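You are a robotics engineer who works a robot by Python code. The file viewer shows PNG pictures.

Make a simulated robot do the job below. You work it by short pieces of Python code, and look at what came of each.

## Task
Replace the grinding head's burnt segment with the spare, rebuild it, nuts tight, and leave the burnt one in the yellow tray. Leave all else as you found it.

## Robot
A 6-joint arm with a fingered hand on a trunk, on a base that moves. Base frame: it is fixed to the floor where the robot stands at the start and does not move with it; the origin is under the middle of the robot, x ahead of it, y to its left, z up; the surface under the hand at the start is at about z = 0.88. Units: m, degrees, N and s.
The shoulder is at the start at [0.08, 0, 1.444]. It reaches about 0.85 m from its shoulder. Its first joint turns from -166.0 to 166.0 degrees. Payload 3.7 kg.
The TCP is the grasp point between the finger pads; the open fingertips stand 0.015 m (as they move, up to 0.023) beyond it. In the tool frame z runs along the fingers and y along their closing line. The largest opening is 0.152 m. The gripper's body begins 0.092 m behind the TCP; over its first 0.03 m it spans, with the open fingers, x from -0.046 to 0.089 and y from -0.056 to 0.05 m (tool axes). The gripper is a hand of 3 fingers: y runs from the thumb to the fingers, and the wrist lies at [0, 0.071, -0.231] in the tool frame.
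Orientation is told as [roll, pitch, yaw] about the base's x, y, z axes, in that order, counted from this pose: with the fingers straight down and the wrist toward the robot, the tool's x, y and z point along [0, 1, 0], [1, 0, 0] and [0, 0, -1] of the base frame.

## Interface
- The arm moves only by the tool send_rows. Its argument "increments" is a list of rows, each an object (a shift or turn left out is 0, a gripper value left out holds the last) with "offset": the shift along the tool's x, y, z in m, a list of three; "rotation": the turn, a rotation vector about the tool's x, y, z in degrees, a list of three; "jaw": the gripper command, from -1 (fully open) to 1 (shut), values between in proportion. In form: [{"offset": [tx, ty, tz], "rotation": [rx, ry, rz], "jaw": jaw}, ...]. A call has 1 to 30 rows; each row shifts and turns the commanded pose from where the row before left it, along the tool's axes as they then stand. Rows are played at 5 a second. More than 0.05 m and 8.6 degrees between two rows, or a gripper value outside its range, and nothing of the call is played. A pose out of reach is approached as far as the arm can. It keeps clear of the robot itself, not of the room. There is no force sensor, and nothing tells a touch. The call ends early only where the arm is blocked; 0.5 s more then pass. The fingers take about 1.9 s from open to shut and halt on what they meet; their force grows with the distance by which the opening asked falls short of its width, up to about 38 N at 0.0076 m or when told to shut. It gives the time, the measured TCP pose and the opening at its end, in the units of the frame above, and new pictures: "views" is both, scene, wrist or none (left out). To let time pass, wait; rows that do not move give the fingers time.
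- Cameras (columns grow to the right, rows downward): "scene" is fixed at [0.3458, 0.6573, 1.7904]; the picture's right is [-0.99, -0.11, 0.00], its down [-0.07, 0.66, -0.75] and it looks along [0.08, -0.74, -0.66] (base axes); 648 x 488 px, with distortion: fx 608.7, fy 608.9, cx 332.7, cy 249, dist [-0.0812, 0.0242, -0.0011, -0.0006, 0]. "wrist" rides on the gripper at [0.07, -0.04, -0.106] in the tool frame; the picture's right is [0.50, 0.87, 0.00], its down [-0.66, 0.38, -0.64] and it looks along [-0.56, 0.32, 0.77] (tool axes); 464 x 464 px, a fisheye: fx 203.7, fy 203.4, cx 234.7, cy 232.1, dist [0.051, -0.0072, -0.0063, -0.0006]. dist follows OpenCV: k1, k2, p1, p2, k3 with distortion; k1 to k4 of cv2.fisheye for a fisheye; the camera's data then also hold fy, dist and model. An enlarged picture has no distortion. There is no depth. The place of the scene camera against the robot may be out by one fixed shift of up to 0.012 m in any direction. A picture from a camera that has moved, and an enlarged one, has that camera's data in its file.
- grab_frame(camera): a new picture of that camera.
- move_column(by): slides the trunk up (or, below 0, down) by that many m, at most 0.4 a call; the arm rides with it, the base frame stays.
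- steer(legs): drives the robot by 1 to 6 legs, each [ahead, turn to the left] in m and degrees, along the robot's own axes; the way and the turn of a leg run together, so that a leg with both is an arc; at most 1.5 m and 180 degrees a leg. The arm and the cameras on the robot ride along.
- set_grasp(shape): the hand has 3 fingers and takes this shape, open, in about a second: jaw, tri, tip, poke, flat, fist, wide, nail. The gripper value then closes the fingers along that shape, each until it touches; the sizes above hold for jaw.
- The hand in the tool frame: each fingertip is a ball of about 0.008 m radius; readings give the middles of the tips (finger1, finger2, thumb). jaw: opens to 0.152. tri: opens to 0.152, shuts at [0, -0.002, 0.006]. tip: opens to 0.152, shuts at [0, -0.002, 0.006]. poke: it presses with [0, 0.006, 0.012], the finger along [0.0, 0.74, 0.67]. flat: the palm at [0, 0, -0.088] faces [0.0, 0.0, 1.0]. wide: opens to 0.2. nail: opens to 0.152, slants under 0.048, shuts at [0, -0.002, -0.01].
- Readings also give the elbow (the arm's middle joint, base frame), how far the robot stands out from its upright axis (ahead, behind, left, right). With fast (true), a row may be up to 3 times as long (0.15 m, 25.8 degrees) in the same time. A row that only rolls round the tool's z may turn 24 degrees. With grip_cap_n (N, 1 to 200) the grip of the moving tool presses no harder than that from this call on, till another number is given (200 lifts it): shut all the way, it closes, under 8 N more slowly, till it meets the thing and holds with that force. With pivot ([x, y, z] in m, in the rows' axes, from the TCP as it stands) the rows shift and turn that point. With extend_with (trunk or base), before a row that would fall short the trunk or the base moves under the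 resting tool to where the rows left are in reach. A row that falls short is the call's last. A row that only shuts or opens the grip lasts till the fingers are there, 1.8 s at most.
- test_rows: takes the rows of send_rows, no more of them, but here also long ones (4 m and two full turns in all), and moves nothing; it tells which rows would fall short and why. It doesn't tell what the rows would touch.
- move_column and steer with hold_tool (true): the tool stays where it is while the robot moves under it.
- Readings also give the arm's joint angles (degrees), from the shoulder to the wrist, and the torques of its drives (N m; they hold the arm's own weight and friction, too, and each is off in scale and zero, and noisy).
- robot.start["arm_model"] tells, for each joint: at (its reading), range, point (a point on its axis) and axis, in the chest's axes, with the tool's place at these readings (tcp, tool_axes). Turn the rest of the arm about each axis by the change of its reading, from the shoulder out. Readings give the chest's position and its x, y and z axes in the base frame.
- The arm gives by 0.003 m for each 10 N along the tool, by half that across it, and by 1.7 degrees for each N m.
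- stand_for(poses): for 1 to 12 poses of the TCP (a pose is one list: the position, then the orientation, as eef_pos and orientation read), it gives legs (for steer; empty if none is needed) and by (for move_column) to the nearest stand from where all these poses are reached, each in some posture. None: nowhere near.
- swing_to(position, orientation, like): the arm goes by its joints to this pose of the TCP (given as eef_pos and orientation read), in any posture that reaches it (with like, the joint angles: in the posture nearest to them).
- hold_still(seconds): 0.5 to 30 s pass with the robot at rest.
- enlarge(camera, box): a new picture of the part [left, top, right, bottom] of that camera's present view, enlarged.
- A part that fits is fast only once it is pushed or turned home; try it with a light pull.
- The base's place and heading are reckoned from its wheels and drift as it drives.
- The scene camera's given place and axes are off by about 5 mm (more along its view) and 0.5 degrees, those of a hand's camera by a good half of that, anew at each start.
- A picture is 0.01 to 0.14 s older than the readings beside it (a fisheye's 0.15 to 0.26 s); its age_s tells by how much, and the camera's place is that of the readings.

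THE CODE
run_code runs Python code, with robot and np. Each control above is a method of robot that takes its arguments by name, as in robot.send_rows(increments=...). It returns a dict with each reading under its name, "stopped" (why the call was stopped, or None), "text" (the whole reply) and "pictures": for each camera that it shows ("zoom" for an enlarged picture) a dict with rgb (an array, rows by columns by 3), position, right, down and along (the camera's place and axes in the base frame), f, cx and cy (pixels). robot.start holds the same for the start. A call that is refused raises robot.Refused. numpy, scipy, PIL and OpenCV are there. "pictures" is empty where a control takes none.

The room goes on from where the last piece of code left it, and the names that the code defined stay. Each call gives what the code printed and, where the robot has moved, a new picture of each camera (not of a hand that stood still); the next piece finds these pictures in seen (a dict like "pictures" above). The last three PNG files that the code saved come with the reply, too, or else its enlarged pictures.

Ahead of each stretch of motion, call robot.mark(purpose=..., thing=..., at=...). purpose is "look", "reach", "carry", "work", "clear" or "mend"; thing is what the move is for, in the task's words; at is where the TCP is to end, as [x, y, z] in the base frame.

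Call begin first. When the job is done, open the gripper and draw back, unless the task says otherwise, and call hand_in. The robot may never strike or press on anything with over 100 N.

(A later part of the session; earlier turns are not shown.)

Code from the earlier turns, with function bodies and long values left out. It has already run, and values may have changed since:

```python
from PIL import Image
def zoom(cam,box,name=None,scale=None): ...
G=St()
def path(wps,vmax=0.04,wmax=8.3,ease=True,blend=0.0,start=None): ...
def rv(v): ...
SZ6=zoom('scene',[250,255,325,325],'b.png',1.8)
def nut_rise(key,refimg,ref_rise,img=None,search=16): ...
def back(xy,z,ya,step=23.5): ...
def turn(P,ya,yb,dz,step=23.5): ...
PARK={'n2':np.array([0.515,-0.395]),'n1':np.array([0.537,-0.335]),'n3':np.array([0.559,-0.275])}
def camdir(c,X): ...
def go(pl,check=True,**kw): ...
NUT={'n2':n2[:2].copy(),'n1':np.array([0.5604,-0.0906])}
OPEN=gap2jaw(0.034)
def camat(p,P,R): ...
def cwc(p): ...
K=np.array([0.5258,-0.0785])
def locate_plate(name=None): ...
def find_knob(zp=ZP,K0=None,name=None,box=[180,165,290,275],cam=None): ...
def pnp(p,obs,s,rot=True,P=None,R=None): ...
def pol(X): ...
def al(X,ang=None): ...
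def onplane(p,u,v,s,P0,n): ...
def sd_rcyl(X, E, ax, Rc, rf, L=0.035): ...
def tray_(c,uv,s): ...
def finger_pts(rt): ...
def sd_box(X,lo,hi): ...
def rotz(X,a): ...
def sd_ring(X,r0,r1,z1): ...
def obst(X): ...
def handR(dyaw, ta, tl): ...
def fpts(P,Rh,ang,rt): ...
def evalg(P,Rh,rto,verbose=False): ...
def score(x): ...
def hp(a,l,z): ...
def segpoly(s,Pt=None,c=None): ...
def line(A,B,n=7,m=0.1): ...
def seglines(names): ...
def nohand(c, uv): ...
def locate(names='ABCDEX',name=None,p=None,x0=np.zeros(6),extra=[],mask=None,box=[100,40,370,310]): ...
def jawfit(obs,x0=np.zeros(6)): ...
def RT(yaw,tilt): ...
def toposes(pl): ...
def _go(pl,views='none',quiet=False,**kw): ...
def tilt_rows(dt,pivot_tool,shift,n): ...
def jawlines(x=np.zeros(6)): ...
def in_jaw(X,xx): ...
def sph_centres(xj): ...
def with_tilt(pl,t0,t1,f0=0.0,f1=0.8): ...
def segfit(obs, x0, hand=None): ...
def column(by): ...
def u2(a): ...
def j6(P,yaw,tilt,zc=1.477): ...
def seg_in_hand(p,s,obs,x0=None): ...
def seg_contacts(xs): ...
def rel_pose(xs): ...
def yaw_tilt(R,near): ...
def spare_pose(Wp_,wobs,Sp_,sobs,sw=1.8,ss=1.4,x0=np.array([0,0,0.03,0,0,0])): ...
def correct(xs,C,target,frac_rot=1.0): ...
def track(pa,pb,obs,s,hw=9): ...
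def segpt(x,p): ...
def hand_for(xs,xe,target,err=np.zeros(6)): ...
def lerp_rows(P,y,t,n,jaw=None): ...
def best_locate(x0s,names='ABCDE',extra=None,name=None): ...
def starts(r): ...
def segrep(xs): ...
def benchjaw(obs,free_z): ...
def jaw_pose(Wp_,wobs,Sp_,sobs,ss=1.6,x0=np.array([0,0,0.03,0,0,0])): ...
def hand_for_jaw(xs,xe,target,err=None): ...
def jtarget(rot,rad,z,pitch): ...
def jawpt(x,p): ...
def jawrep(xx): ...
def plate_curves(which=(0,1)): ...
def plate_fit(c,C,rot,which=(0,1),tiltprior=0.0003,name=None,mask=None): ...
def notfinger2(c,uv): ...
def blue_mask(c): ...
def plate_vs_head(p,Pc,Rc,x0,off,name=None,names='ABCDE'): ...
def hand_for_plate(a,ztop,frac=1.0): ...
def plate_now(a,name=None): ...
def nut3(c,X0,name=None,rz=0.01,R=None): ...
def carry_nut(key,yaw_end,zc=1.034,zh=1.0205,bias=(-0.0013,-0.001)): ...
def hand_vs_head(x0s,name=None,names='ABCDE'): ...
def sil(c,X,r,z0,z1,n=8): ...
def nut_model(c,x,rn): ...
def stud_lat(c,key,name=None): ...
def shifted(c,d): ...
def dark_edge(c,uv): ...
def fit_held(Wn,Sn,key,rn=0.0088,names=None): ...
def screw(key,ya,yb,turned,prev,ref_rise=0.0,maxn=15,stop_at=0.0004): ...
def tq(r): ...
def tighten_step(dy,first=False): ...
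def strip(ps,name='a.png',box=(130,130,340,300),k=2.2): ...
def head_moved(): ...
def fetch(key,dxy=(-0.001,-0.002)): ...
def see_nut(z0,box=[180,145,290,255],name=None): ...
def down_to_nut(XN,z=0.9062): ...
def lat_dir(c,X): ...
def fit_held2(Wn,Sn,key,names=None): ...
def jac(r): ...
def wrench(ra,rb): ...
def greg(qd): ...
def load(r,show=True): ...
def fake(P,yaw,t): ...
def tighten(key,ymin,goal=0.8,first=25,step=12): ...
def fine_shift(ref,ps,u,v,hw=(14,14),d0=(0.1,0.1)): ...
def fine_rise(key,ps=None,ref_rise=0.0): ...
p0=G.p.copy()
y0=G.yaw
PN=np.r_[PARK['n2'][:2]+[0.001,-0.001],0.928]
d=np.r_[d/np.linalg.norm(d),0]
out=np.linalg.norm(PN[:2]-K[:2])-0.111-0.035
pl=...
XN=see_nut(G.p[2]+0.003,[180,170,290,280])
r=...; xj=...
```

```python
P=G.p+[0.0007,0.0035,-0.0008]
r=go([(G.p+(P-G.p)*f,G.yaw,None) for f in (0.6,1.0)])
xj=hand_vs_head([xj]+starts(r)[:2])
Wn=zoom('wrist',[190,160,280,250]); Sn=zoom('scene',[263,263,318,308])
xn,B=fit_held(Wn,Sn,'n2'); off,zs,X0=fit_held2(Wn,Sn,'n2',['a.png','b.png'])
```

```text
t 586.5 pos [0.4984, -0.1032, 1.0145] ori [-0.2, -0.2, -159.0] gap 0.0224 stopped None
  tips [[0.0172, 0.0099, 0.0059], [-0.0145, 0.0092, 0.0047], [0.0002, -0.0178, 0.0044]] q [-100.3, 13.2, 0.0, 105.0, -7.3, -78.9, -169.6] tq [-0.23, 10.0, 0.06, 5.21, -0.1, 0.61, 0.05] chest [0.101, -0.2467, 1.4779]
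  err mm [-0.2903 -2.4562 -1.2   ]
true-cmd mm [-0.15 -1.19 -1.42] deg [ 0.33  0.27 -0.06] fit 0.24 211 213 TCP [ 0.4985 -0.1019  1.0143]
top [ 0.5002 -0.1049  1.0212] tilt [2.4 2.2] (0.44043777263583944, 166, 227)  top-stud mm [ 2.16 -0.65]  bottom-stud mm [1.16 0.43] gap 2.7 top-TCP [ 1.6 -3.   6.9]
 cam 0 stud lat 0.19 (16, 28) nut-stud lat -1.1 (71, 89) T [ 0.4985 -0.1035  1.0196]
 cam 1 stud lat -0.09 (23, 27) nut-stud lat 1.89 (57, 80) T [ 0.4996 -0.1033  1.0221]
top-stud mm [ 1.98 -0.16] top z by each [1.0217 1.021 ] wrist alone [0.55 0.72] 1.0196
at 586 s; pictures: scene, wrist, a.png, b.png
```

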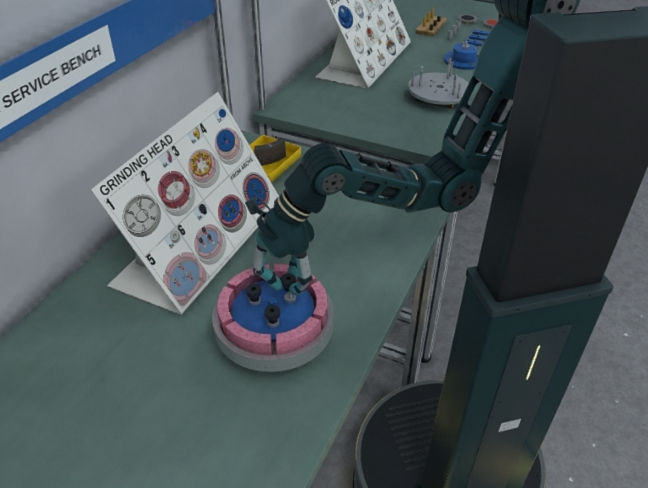

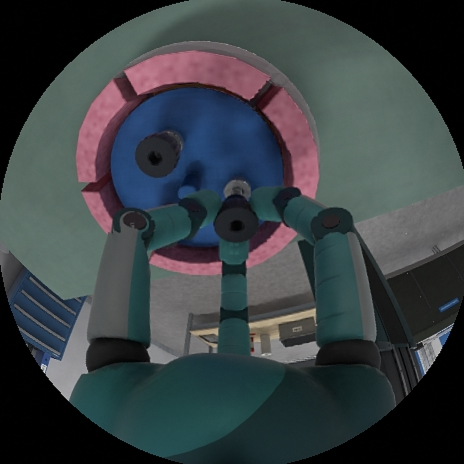

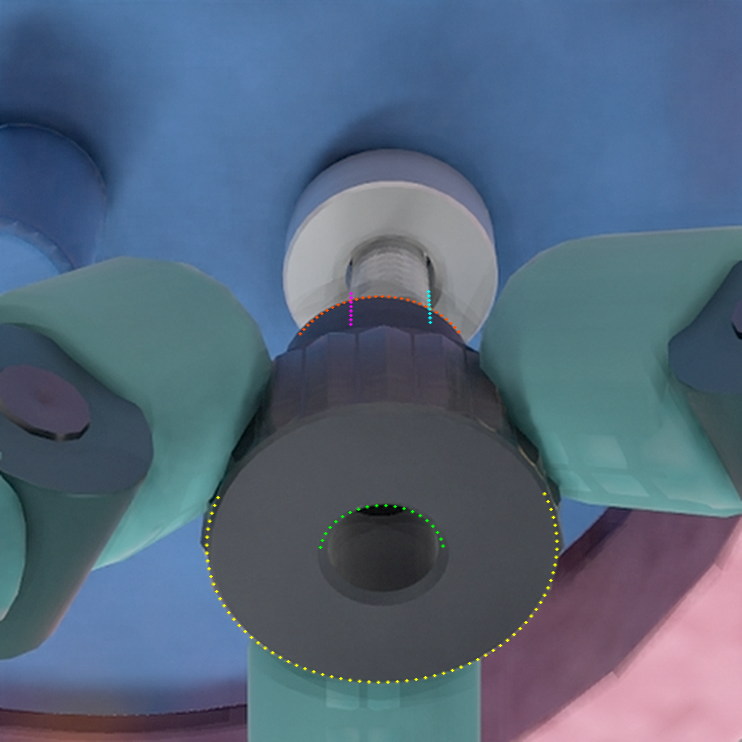

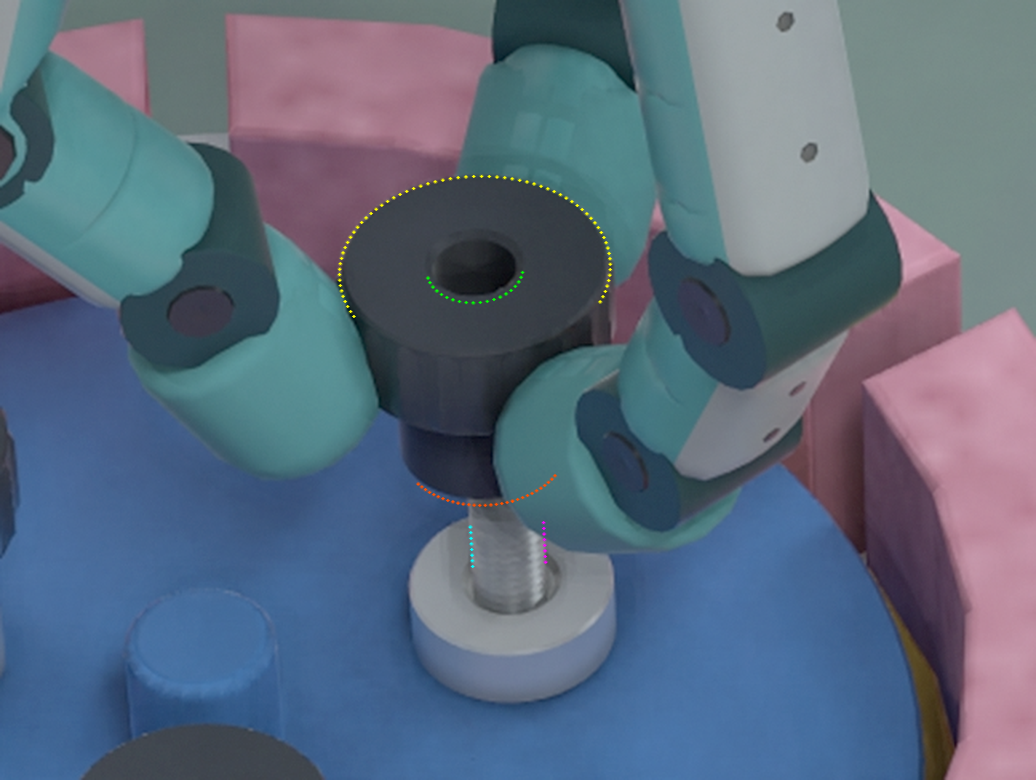

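```python
p0=G.p.copy(); d=np.array([-0.0014,-0.0001,0])
r=go([(p0+d+[0,0,-z],G.yaw,None) for z in (0.0004,0.0018,0.0038,0.006,0.008)])
xj=hand_vs_head([xj]+starts(r)[:2])
Wn=zoom('wrist',[190,160,280,250]); Sn=zoom('scene',[263,263,318,308])
xn,B=fit_held(Wn,Sn,'n2',names=['a.png','b.png'])
```

```text
t 588.0 pos [0.4978, -0.1002, 1.0103] ori [-0.2, 0.1, -159.1] gap 0.023 stopped None
  tips [[0.0168, 0.0102, 0.0051], [-0.0155, 0.0081, 0.005], [0.0002, -0.0178, 0.0044]] q [-100.7, 12.9, 0.0, 104.2, -7.6, -77.8, -169.1] tq [0.02, 7.34, -0.6, 3.01, -0.11, 0.17, 0.1] chest [0.1002, -0.2457, 1.4783]
  err mm [0.5097 0.6438 2.6   ]
true-cmd mm [-0.01  1.59  2.22] deg [ 0.46  0.13 -0.06] fit 0.24 211 212 TCP [ 0.4973 -0.0993  1.0099]
top [ 0.4988 -0.1019  1.0175] tilt [1.2 2.1] (0.3977398141926263, 165, 227)  top-stud mm [0.85 2.3 ]  bottom-stud mm [-0.11  2.83] gap -1.0 top-TCP [ 1.6 -2.7  7.6]
at 588 s; pictures: scene, wrist, a.png, b.png
```

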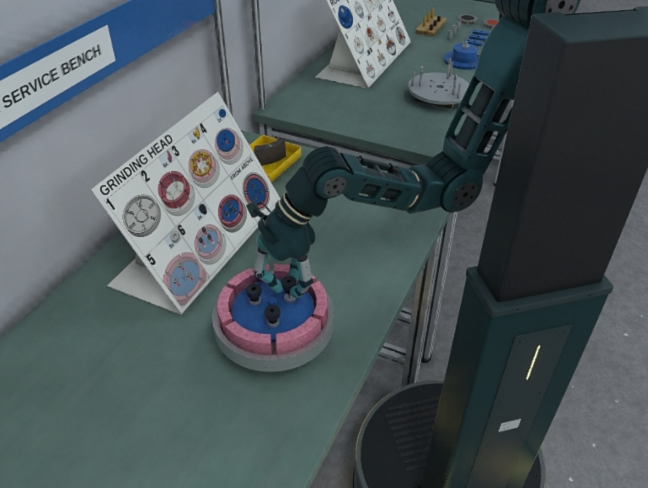

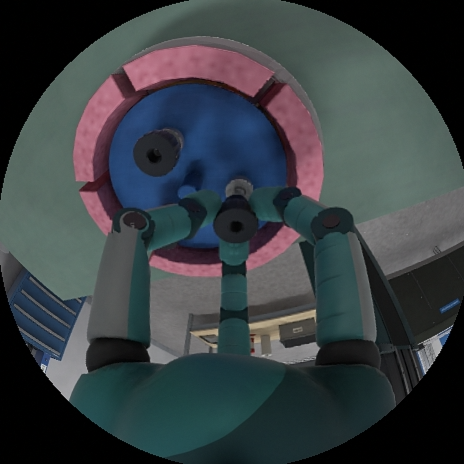

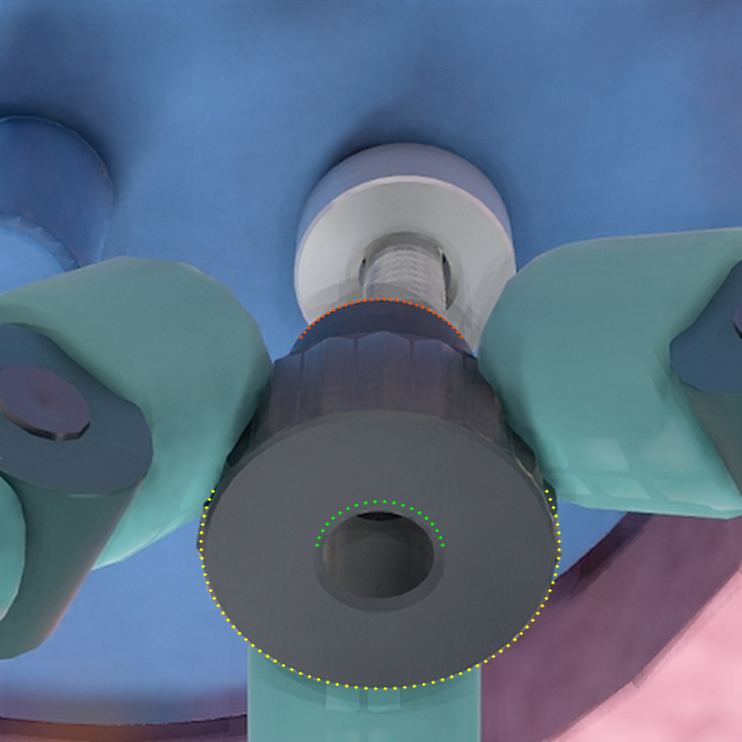

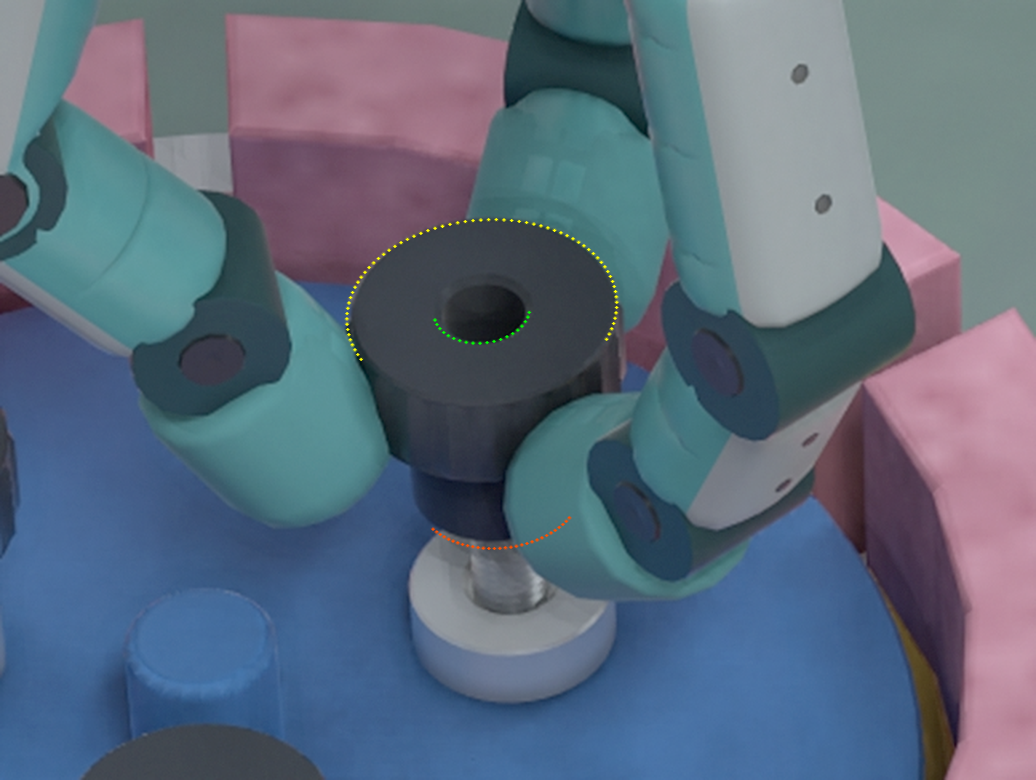

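```python
p0=G.p.copy()
robot.mark(purpose='mend',thing='thumb nut',at=[float(NUT['n2'][0]),float(NUT['n2'][1]),1.008])
r=go([(p0+[-0.0001,-0.001,0.002],G.yaw,None),(p0+[-0.0002,-0.0024,0.002],G.yaw,None)]); load(r)
xj=hand_vs_head([xj]+starts(r)[:2])
Wn=zoom('wrist',[190,160,280,250]); Sn=zoom('scene',[263,263,318,308])
xn,B=fit_held(Wn,Sn,'n2',names=['a.png','b.png'])
```

```text
t 588.9 pos [0.4984, -0.104, 1.0083] ori [-0.3, 0.0, -159.0] gap 0.023 stopped None
  tips [[0.0168, 0.0102, 0.0051], [-0.0153, 0.0097, 0.0047], [0.0002, -0.0178, 0.0044]] q [-100.4, 12.5, 0.0, 104.7, -7.4, -77.9, -169.4] tq [-0.04, 9.77, -0.04, 4.97, -0.08, 0.64, 0.02] chest [0.1007, -0.2469, 1.4769]
  err mm [ 1.3097 -0.7562 -1.4   ]
   F [ 0.7  0.3 -1.3] clockwise torque -0.03 +- 0.09
true-cmd mm [-0.83  1.28 -1.43] deg [ 0.39  0.22 -0.05] fit 0.25 211 214 TCP [ 0.4963 -0.102   1.0083]
top [ 0.4979 -0.105   1.0157] tilt [1.9 2.1] (0.4499326660341322, 159, 227)  top-stud mm [-0.05 -0.73]  bottom-stud mm [-1.    0.13] gap -2.8 top-TCP [ 1.7 -3.   7.4]
at 589 s; pictures: scene, wrist, a.png, b.png
```

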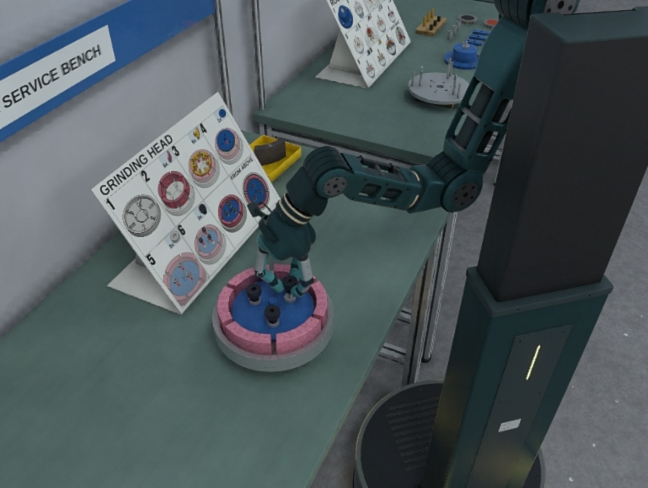

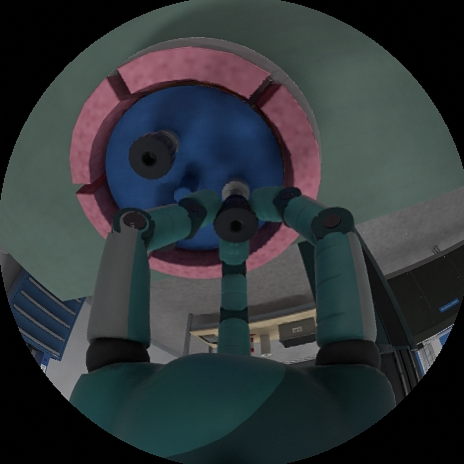

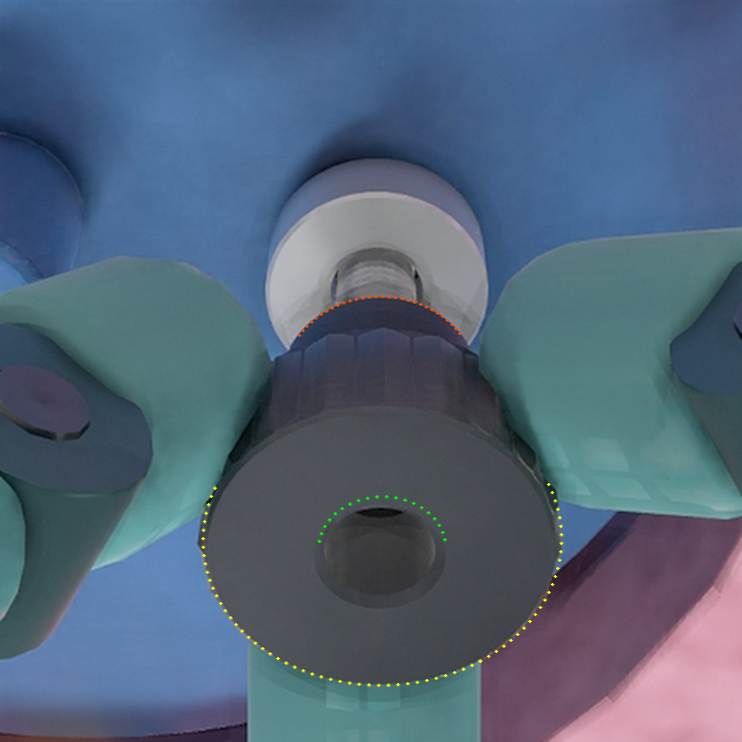

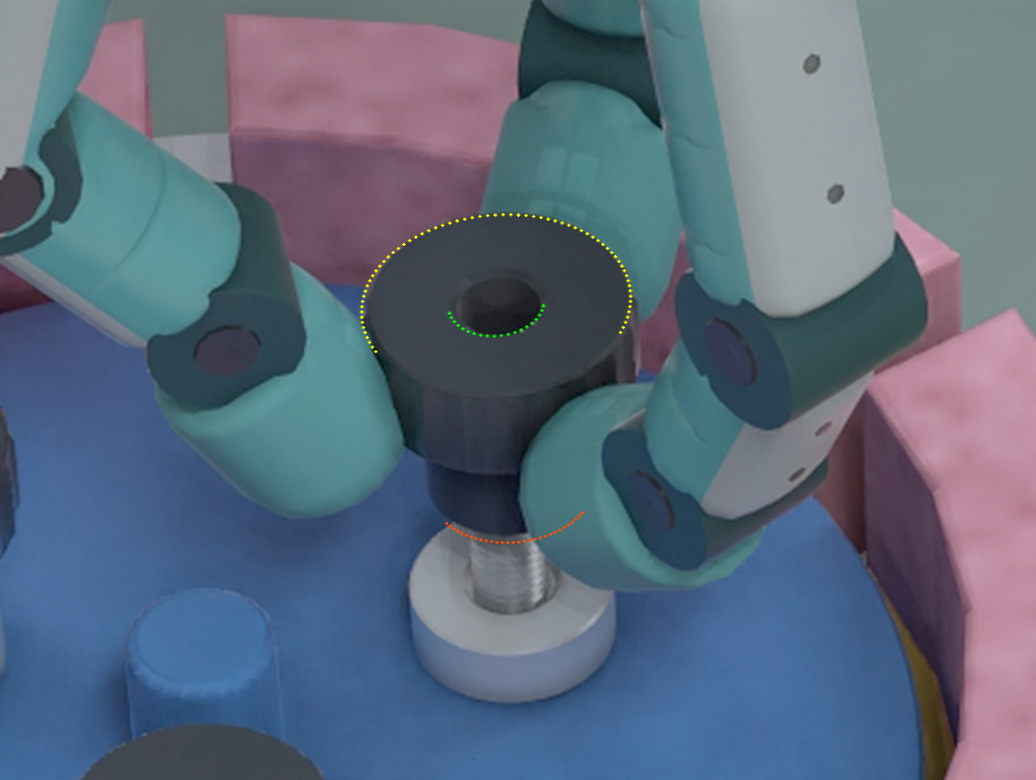

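```python
robot.mark(purpose='work',thing='thumb nut',at=[float(NUT['n2'][0]),float(NUT['n2'][1]),1.0])
p0=G.p.copy(); T=np.r_[p0[:2]+[0.0003,-0.0003],0.9975]
r=go([(p0+(T-p0)*f,201-dy,None) for f,dy in ((0.22,4),(0.52,10),(0.8,16),(1.0,20))]); load(r)
xj=hand_vs_head([xj]+starts(r)[:2]); XN=nut3(camat(zoom('wrist',[190,160,280,250]),G.p+xj[:3],rv(xj[3:])@G.R),G.p+xj[:3]+[0,-0.001,0.006],'a.png')[0]; print(XN)
Sn=zoom('scene',[263,263,318,308],'b.png',1.3)
```

```text
t 590.2 pos [0.4986, -0.1026, 0.9982] ori [-0.1, 0.0, -178.7] gap 0.023 stopped None
  tips [[0.0168, 0.0102, 0.0051], [-0.0153, 0.0097, 0.0047], [0.0002, -0.0178, 0.0044]] q [-103.9, 13.7, 0.0, 100.6, -21.8, -80.4, -148.1] tq [0.05, 9.67, -0.17, 4.05, -0.06, 0.24, -0.01] chest [0.1003, -0.2469, 1.477]
  err mm [1.2097 0.9438 0.7   ]
   F [-0.4  0.3 -2.6] clockwise torque -0.09 +- 0.09
true-cmd mm [0.27 1.99 0.65] deg [0.21 0.04 0.77] fit 0.23 210 214 TCP [ 0.4977 -0.1016  0.9981]
[ 0.4971 -0.1029  1.004 ]
at 590 s; pictures: scene, wrist, a.png, b.png
```

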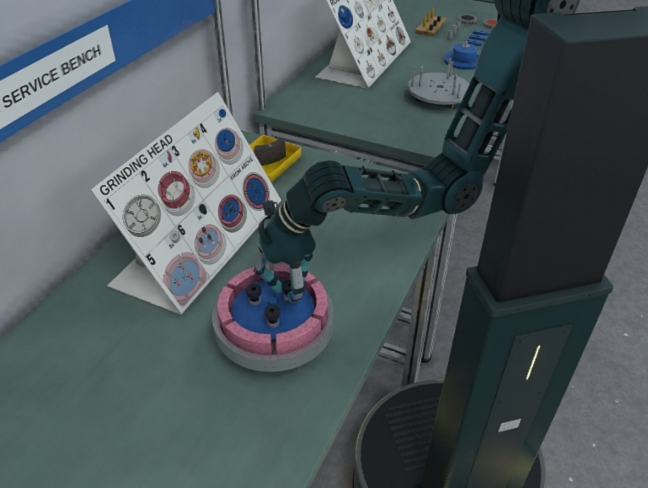

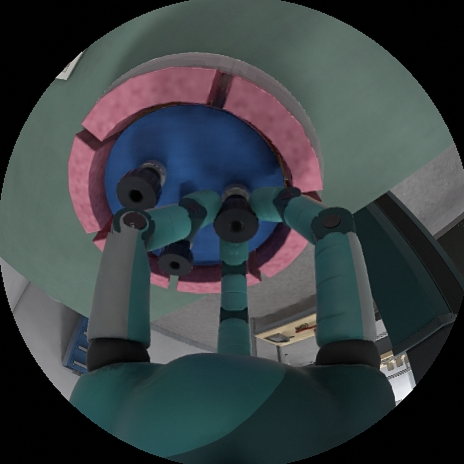

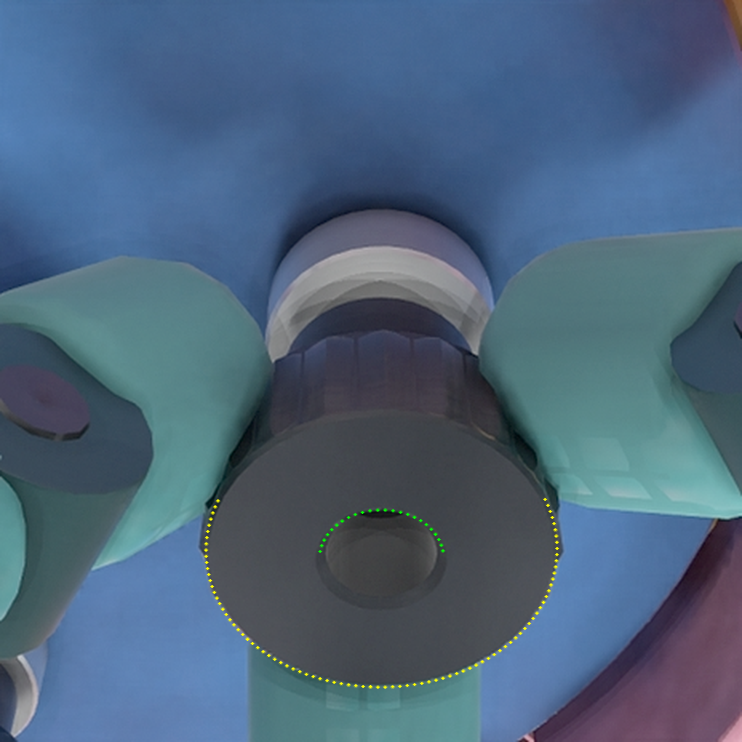

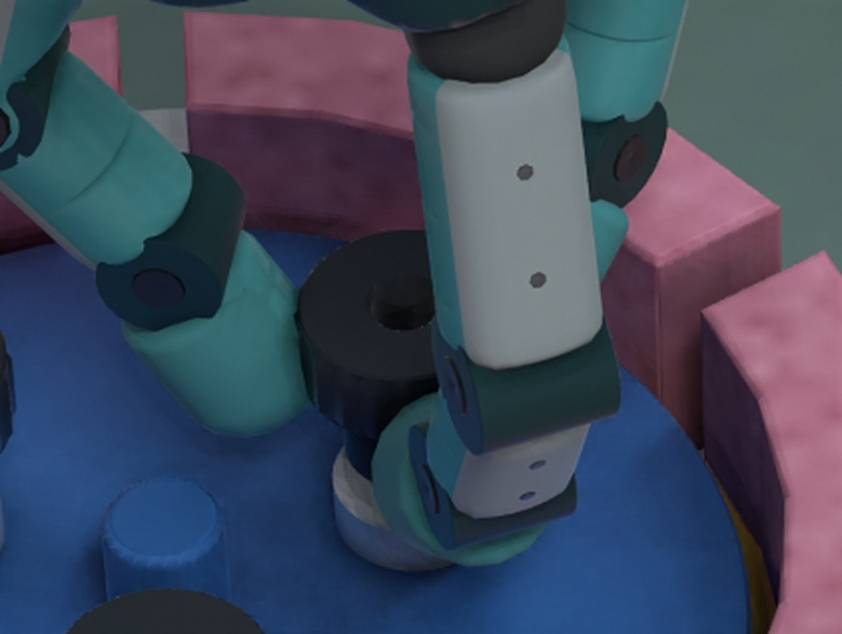

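```python
p0=G.p.copy()
r=go([(p0+[0,0,-0.0002],165,1.0),(p0+[0,0,-0.0004],149,1.0)],quiet=True); load(r)
r=go([(np.r_[NUT['n2'],1.0005],G.yaw,OPEN)]+[q for q in back(NUT['n2'],1.0025,202)[1:]],quiet=True) if False else None
pl=[(G.p+[0,0,0.0015],G.yaw,OPEN),(np.r_[NUT['n2'],1.0020],G.yaw+4,OPEN)]+[(np.r_[NUT['n2'],1.0025],y,OPEN) for y in (175,196,202)]
r=go(pl)
rise,lat,q,img=nut_rise('n2',SZ6,0.0003,search=50); print(rise,lat,q)
def screw(key,ya,yb,turned,prev,ref_rise=0.0,maxn=15,stop_at=0.0004):
    c=NUT[key]
    for k in range(maxn):
        r=go(turn(G.p,G.yaw,yb,-0.0008),grip_cap_n=20,quiet=True); turned+=ya-yb; gap=r['finger_gap']; st=r['stopped']; T=load(r,False)
        r=go(back(c,max(1.0008,0.9977+prev-0.0003),ya),quiet=True)
        rise,lat,q,img=nut_rise(key,SZ6,ref_rise,search=50)
        print(r['time_s'],turned,'rise',round(rise*1000,2),'lat',round(lat,2),q,'gap',gap,'T',round(T,2),r['eef_pos'],round(G.p[2],4))
        d=prev-rise; prev=rise
        if st or r['stopped'] or d<0.00005 or d>0.0008 or q<0.6 or gap<0.02 or rise<stop_at: break
    return turned,prev,img
if q>0.6 and rise<0.0056: turned,prev,img=screw('n2',202,115,52,rise,ref_rise=0.0003,maxn=3)
Image.fromarray(img['rgb']).save('a.png')
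```

```text
F [-2.8  0.2 -3.5] clockwise torque 0.01 +- 0.09
t 592.8 pos [0.4975, -0.1036, 1.0031] ori [0.0, 0.2, -158.1] gap 0.0346 stopped None
  tips [[0.022, 0.0119, 0.0062], [-0.0217, 0.0126, 0.0064], [0.0001, -0.0249, 0.0058]] q [-100.2, 12.0, 0.0, 103.8, -7.0, -76.2, -170.3] tq [0.03, 9.43, -0.29, 4.61, -0.21, 0.57, 0.09] chest [0.1002, -0.2469, 1.4769]
  err mm [-0.4903  0.6438  0.6   ]
0.004923021244439079 0.17519714682959076 0.963
597.8 139 rise 4.65 lat -0.12 0.955 gap 0.0253 T -0.06 [0.4969, -0.1045, 1.0002] 1.0023
602.2 226 rise 4.37 lat 0.09 0.954 gap 0.0251 T 0.07 [0.4975, -0.104, 1.0012] 1.002
606.3 313 rise 4.09 lat -0.2 0.945 gap 0.0243 T -0.0 [0.4988, -0.1048, 1.0008] 1.0018
at 606 s; pictures: scene, wrist, a.png
```

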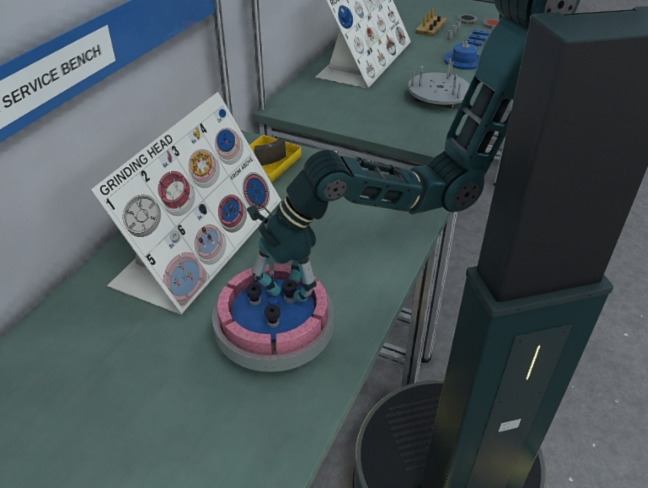

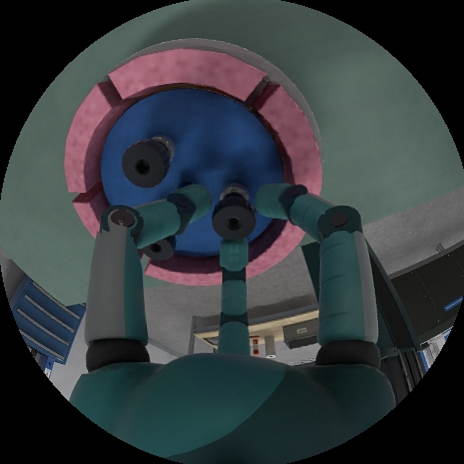

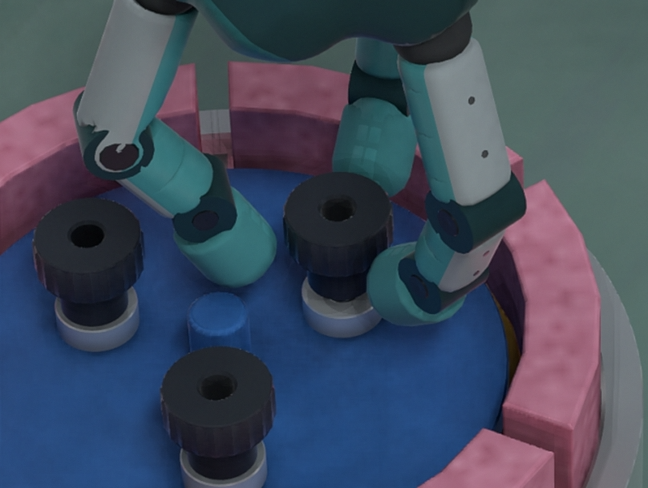

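```python
turned,prev,img=screw('n2',202,115,turned,prev,ref_rise=0.0003,maxn=14,stop_at=0.00025)
Image.fromarray(img['rgb']).save('a.png'); print(fine_rise('n1'),fine_rise('n3'),fine_rise('n2',ref_rise=0.0003))
```

```text
610.5 400 rise 3.72 lat -0.0 0.959 gap 0.0236 T 0.04 [0.4968, -0.1038, 1.0017] 1.0015
615.3 487 rise 3.44 lat -0.54 0.95 gap 0.0239 T 0.04 [0.4975, -0.1043, 0.9997] 1.0011
620.1 574 rise 3.17 lat 0.17 0.964 gap 0.0251 T 0.08 [0.4973, -0.1055, 1.0008] 1.0008
624.5 661 rise 2.8 lat -0.39 0.959 gap 0.0232 T -0.05 [0.4972, -0.1038, 1.0003] 1.0008
629.3 748 rise 2.52 lat 0.32 0.969 gap 0.0238 T -0.03 [0.4984, -0.1046, 1.0002] 1.0008
634.3 835 rise 2.24 lat -0.22 0.948 gap 0.0248 T -0.01 [0.4971, -0.1043, 0.9995] 1.0008
639.0 922 rise 1.96 lat -0.01 0.956 gap 0.0222 T -0.08 [0.498, -0.1041, 1.0007] 1.0008
643.8 1009 rise 1.69 lat -0.3 0.958 gap 0.0232 T -0.03 [0.4991, -0.1059, 1.0009] 1.0008
647.9 1096 rise 1.41 lat 0.16 0.96 gap 0.0241 T -0.01 [0.4977, -0.1044, 1.0003] 1.0008
652.3 1183 rise 1.13 lat -0.13 0.936 gap 0.0226 T 0.06 [0.4969, -0.1032, 1.0003] 1.0008
656.8 1270 rise 0.85 lat 0.08 0.965 gap 0.0215 T 0.05 [0.4985, -0.1055, 1.0019] 1.0008
661.6 1357 rise 0.48 lat -0.22 0.966 gap 0.0236 T -0.01 [0.4985, -0.1045, 1.002] 1.0008
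666.1 1444 rise 0.21 lat 0.24 0.973 gap 0.0239 T 0.01 [0.4976, -0.1063, 1.0007] 1.0008
(-0.111, 0.997) (-0.107, 0.991) (0.193, 0.991)
at 666 s; pictures: scene, wrist, a.png
```

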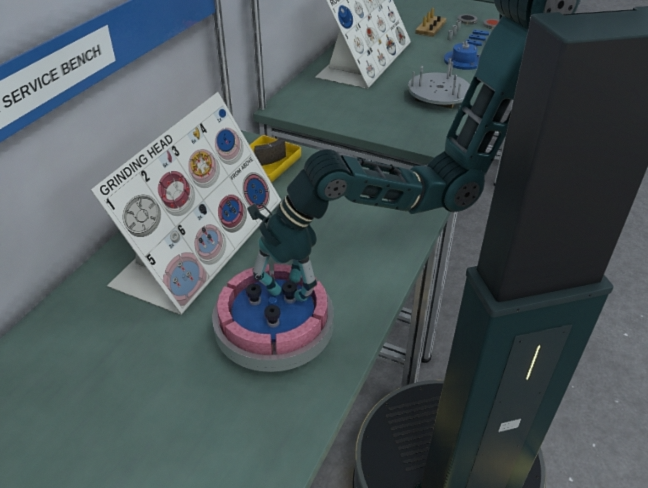

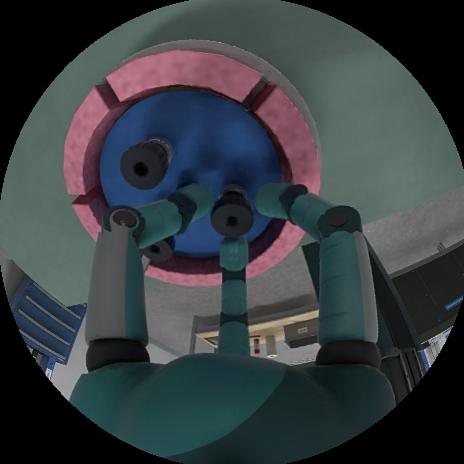

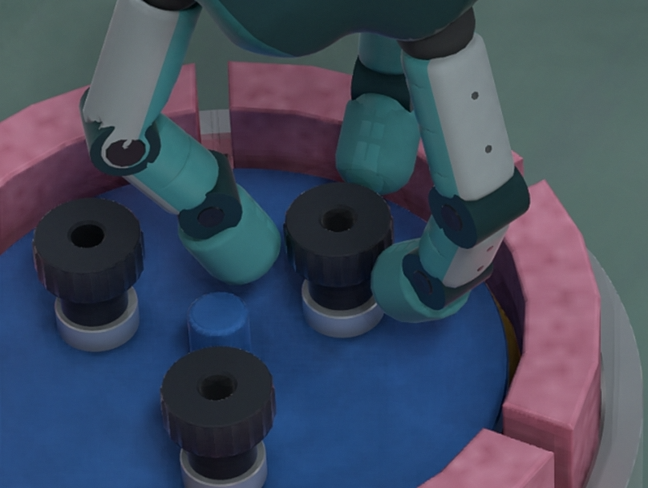

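```python
r=go(turn(G.p,G.yaw,115,-0.0008),grip_cap_n=30,quiet=True); print(r['finger_gap']); load(r)
r=go(back(NUT['n2'],1.0002,202),quiet=True); load(r)
print(fine_rise('n2',ref_rise=0.0003))
r=go([(G.p.copy(),G.yaw,1.0)],grip_cap_n=200); load(r)
Wn=zoom('wrist',[170,150,300,280],'a.png',1.5)
```

```text
0.0215
   F [ 3.1 -0.6  1.2] clockwise torque 0.03 +- 0.09
   F [-0.2 -0.3 -1.2] clockwise torque 0.0 +- 0.09
(-0.122, 0.989)
t 672.5 pos [0.4963, -0.1043, 0.999] ori [-0.1, -0.1, -158.0] gap 0.0224 stopped None
  tips [[0.0159, 0.0091, 0.0047], [-0.0165, 0.0091, 0.0056], [-0.0001, -0.0173, 0.0052]] q [-100.0, 11.8, 0.0, 103.5, -6.6, -75.8, -170.5] tq [-0.06, 12.1, -0.51, 6.81, -0.47, 0.71, 0.0] chest [0.1015, -0.2463, 1.4769]
  err mm [-1.6903 -0.0562 -1.2   ]
   F [-0.2 -1.3  5.6] clockwise torque 0.11 +- 0.09
at 673 s; pictures: scene, wrist, a.png
```

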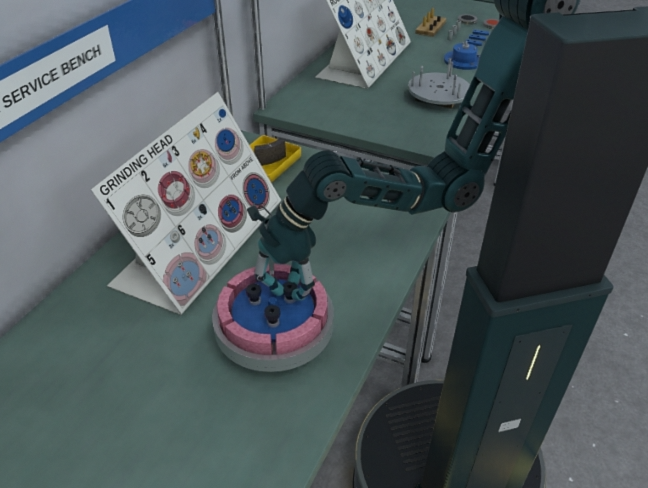

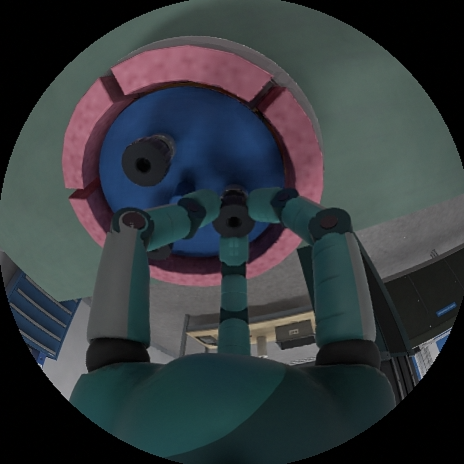

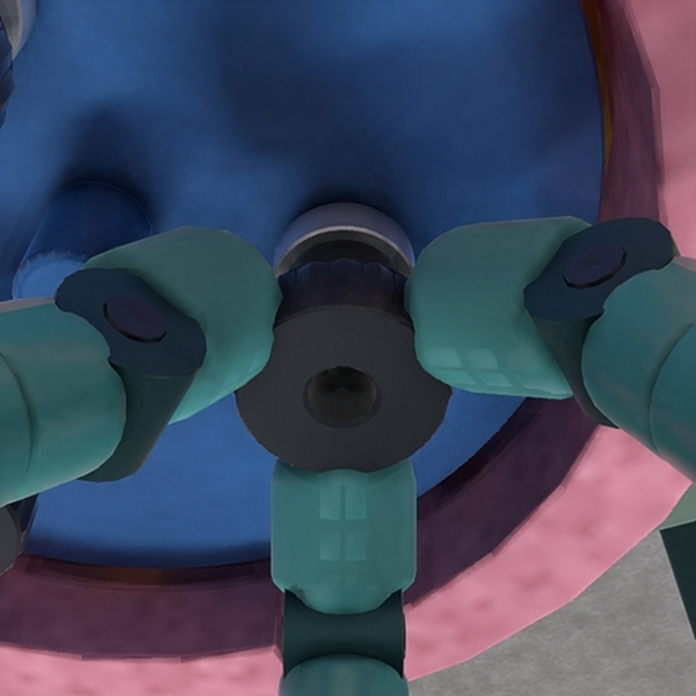

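```python
def tighten(key,ymin,goal=0.8,first=25,step=12):
    r,U=tighten_step(first); Us=[U]; T=load(r); Ts=[T]
    while T<goal and G.yaw-step>=ymin and r['finger_gap']>0.02 and not r['stopped'] and np.linalg.norm(np.array(r['eef_pos'])-G.p)<0.006:
        r,U=tighten_step(step); Us.append(U); T=load(r); Ts.append(T)
        if head_moved()>0.6: print('HEAD MOVED'); break
        if len(Ts)>=3 and T>0.4 and T<Ts[-3]+0.05: print('no more rise'); break
    strip(Us[-6:]); return Ts
Ts=tighten('n2',114,first=38,step=12.5)
```

```text
673.6 cmd yaw 164.0 lag -0.2 tq [-0.04 11.81 -0.13  5.31 -0.99 -0.01 -0.13] gap 0.0217 stopped None tips [[0.0159, 0.0091, 0.0047], [-0.0165, 0.0091, 0.0056], [0.0, -0.0174, 0.0051]]
   F [-1.3 -1.8  3.6] clockwise torque 0.09 +- 0.09
674.3 cmd yaw 151.5 lag 0.2 tq [ 0.44 11.12 -0.07  4.98 -0.59 -0.45  0.04] gap 0.0216 stopped None tips [[0.0174, 0.0099, 0.0058], [-0.0149, 0.009, 0.0049], [0.0001, -0.0163, 0.0059]]
   F [-2.9 -0.7  2.6] clockwise torque 0.26 +- 0.09
674.8 cmd yaw 139.0 lag 0.4 tq [-0.81 12.38  0.26  4.96 -0.58 -0.38  0.18] gap 0.0216 stopped None tips [[0.0174, 0.0099, 0.0058], [-0.0149, 0.009, 0.0049], [0.0001, -0.0163, 0.0059]]
   F [-2.5  0.8  3.1] clockwise torque 0.34 +- 0.09
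675.4 cmd yaw 126.5 lag 0.6 tq [-1.27 12.63 -0.24  5.27 -0.12 -0.81  0.17] gap 0.0216 stopped None tips [[0.0169, 0.0101, 0.0056], [-0.0149, 0.0081, 0.0052], [0.0001, -0.0163, 0.0059]]
   F [-4.5  2.4  4.2] clockwise torque 0.43 +- 0.09
676.1 cmd yaw 114.0 lag 0.8 tq [-2.68 12.95 -0.01  5.61 -0.05 -1.24  0.31] gap 0.0216 stopped None tips [[0.0192, 0.0101, 0.0065], [-0.0135, 0.0079, 0.0044], [0.0001, -0.0163, 0.0059]]
   F [-5.5  3.7  5.5] clockwise torque 0.72 +- 0.09
at 676 s; pictures: scene, wrist, a.png
```

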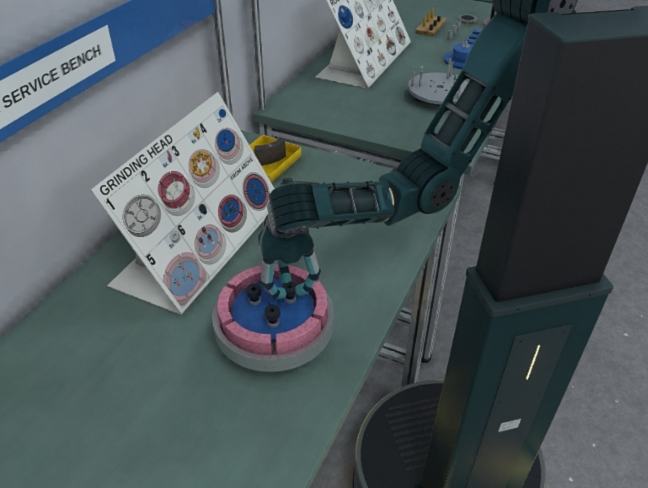

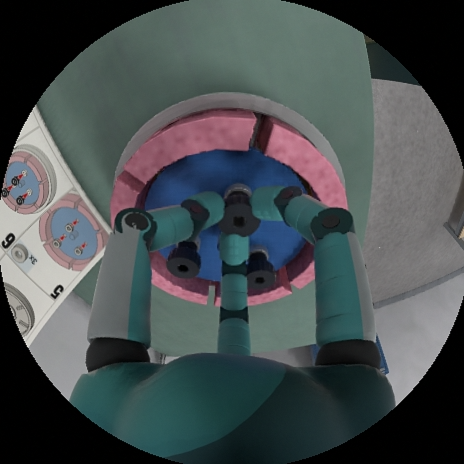

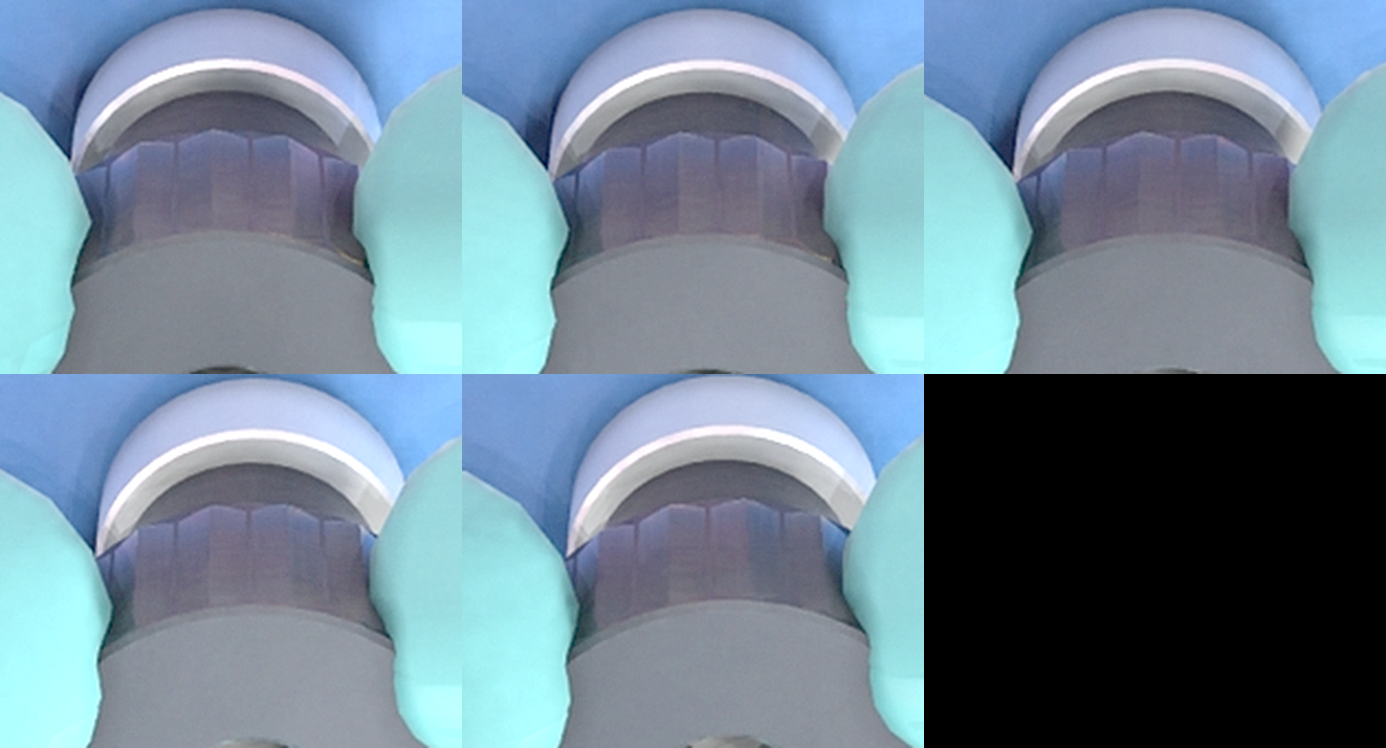

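```python
ON=['n3','n1','n2']
def hop(key,yaw):
    p0=G.p.copy(); y0=G.yaw; c=NUT[key]
    robot.mark(purpose='clear',thing='thumb nut',at=[float(p0[0]),float(p0[1]),1.02])
    go([(p0+[0,0,0.001],y0,OPEN),(p0+[0,0,0.002],y0+0.5,OPEN)],quiet=True); print('open',G.last['finger_gap'],G.last['fingertips'])
    robot.mark(purpose='reach',thing='thumb nut',at=[float(c[0]),float(c[1]),1.0003])
    d=np.r_[c-p0[:2],0]; dy=yaw-y0; A=np.r_[p0[:2],0]
    W=[(0,1.009,0.03),(0.02,1.019,0.10),(0.2,1.024,0.24),(0.45,1.025,0.39),(0.7,1.025,0.54),(0.92,1.024,0.69),(1,1.020,0.84),(1,1.012,0.96),(1,1.004,1),(1,1.0003,1)]
    r=go([(A+d*f+[0,0,z],y0+dy*g,OPEN) for f,z,g in W]); load(r); return r
r=hop('n3',168)
print(fine_rise('n1'),fine_rise('n2',ref_rise=0.0003))
Wn=zoom('wrist',[170,150,300,280],'a.png',1.5); see_nut(1.001,[180,170,290,280])
```

```text
open 0.0352 [[0.0215, 0.0128, 0.0058], [-0.0221, 0.0123, 0.0057], [-0.0001, -0.0249, 0.006]]
t 680.6 pos [0.518, -0.0406, 0.999] ori [0.2, 0.2, 167.9] gap 0.0352 stopped None
  tips [[0.0215, 0.0128, 0.0058], [-0.0221, 0.0123, 0.0057], [-0.0001, -0.0249, 0.006]] q [-110.8, 24.6, 0.0, 83.7, -32.3, -83.7, -128.5] tq [0.07, 11.81, -0.26, 4.7, -0.51, 0.39, 0.13] chest [0.1, -0.2468, 1.477]
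  err mm [ 0.8171  0.8919 -1.3   ]
   F [ 0.4  0.3 -1.5] clockwise torque 0.06 +- 0.09
(-0.041, 0.889) (-1.239, 0.661)
nut top [ 0.5167 -0.0422  0.9959] rel [-0.4 -0.8 -4.4] (0.40749957436777245, 94, 115)
at 681 s; pictures: scene, wrist, a.png
```

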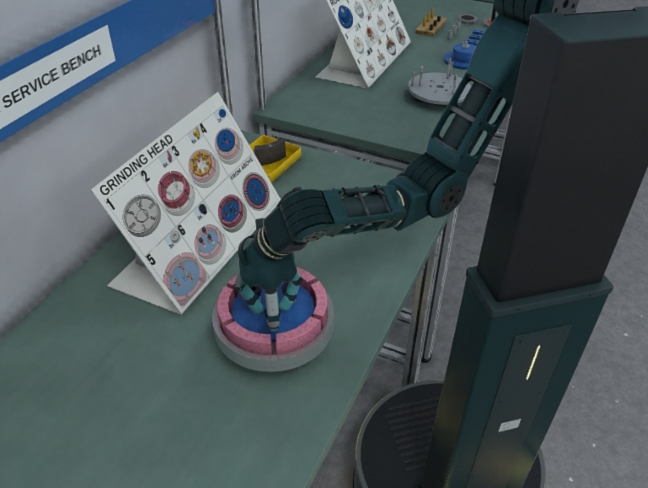

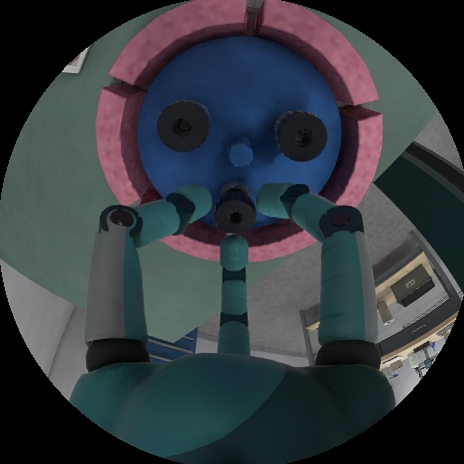

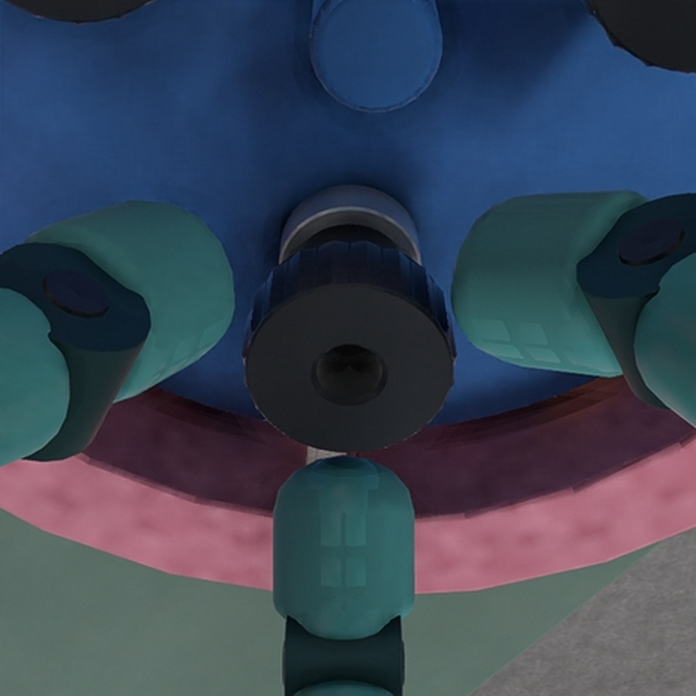

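```python
P=G.p+[-0.0003,-0.0004,-0.0033]
r=go([(P,G.yaw,OPEN),(P,G.yaw,OPEN)],quiet=True)
robot.mark(purpose='work',thing='thumb nut',at=[float(v) for v in P])
r=go([(P,G.yaw,1.0)],grip_cap_n=200); load(r)
Wn=zoom('wrist',[170,150,300,280],'b.png',1.2)
if r['finger_gap']>0.02: Ts=tighten('n3',118,goal=0.75,first=12,step=10)
```

```text
t 682.8 pos [0.5187, -0.0397, 0.9965] ori [0.0, 0.1, 167.7] gap 0.0224 stopped None
  tips [[0.0173, 0.0098, 0.0054], [-0.0144, 0.0086, 0.005], [0.0, -0.0157, 0.0047]] q [-110.7, 24.6, 0.0, 83.1, -32.2, -83.2, -128.0] tq [0.36, 12.25, 0.14, 4.13, -0.67, -0.09, -0.31] chest [0.1008, -0.2465, 1.4765]
  err mm [ 1.8171  2.1919 -0.5   ]
   F [-1.1 -1.9 -0. ] clockwise torque -0.17 +- 0.09
683.5 cmd yaw 156.0 lag 0.6 tq [-0.17 12.17  0.32  4.39 -0.37 -0.82  0.05] gap 0.0229 stopped None tips [[0.0184, 0.0101, 0.0058], [-0.0157, 0.0085, 0.0054], [-0.0002, -0.014, 0.0047]]
   F [-4.3 -1.1  1.7] clockwise torque 0.35 +- 0.09
684.3 cmd yaw 146.0 lag 0.9 tq [-1.14 12.6  -0.14  4.13 -0.05 -0.97  0.17] gap 0.0228 stopped None tips [[0.0184, 0.0101, 0.0058], [-0.0143, 0.0078, 0.0055], [-0.0002, -0.014, 0.0047]]
   F [-5.2  0.5  1.4] clockwise torque 0.48 +- 0.09
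685.0 cmd yaw 136.0 lag 0.9 tq [-1.36 12.33 -0.11  3.46  0.14 -1.12  0.3 ] gap 0.0226 stopped None tips [[0.0178, 0.0107, 0.006], [-0.0143, 0.0078, 0.0055], [-0.0002, -0.014, 0.0047]]
   F [-5.1  1.3 -0.6] clockwise torque 0.66 +- 0.09
685.7 cmd yaw 126.0 lag 1.1 tq [-1.47 12.78  0.14  3.6   0.5  -1.53  0.21] gap 0.0227 stopped None tips [[0.0178, 0.0107, 0.006], [-0.0143, 0.0078, 0.0055], [-0.0002, -0.014, 0.0047]]
   F [-6.8  2.   0.7] clockwise torque 0.76 +- 0.09
at 686 s; pictures: scene, wrist, b.png, a.png
```

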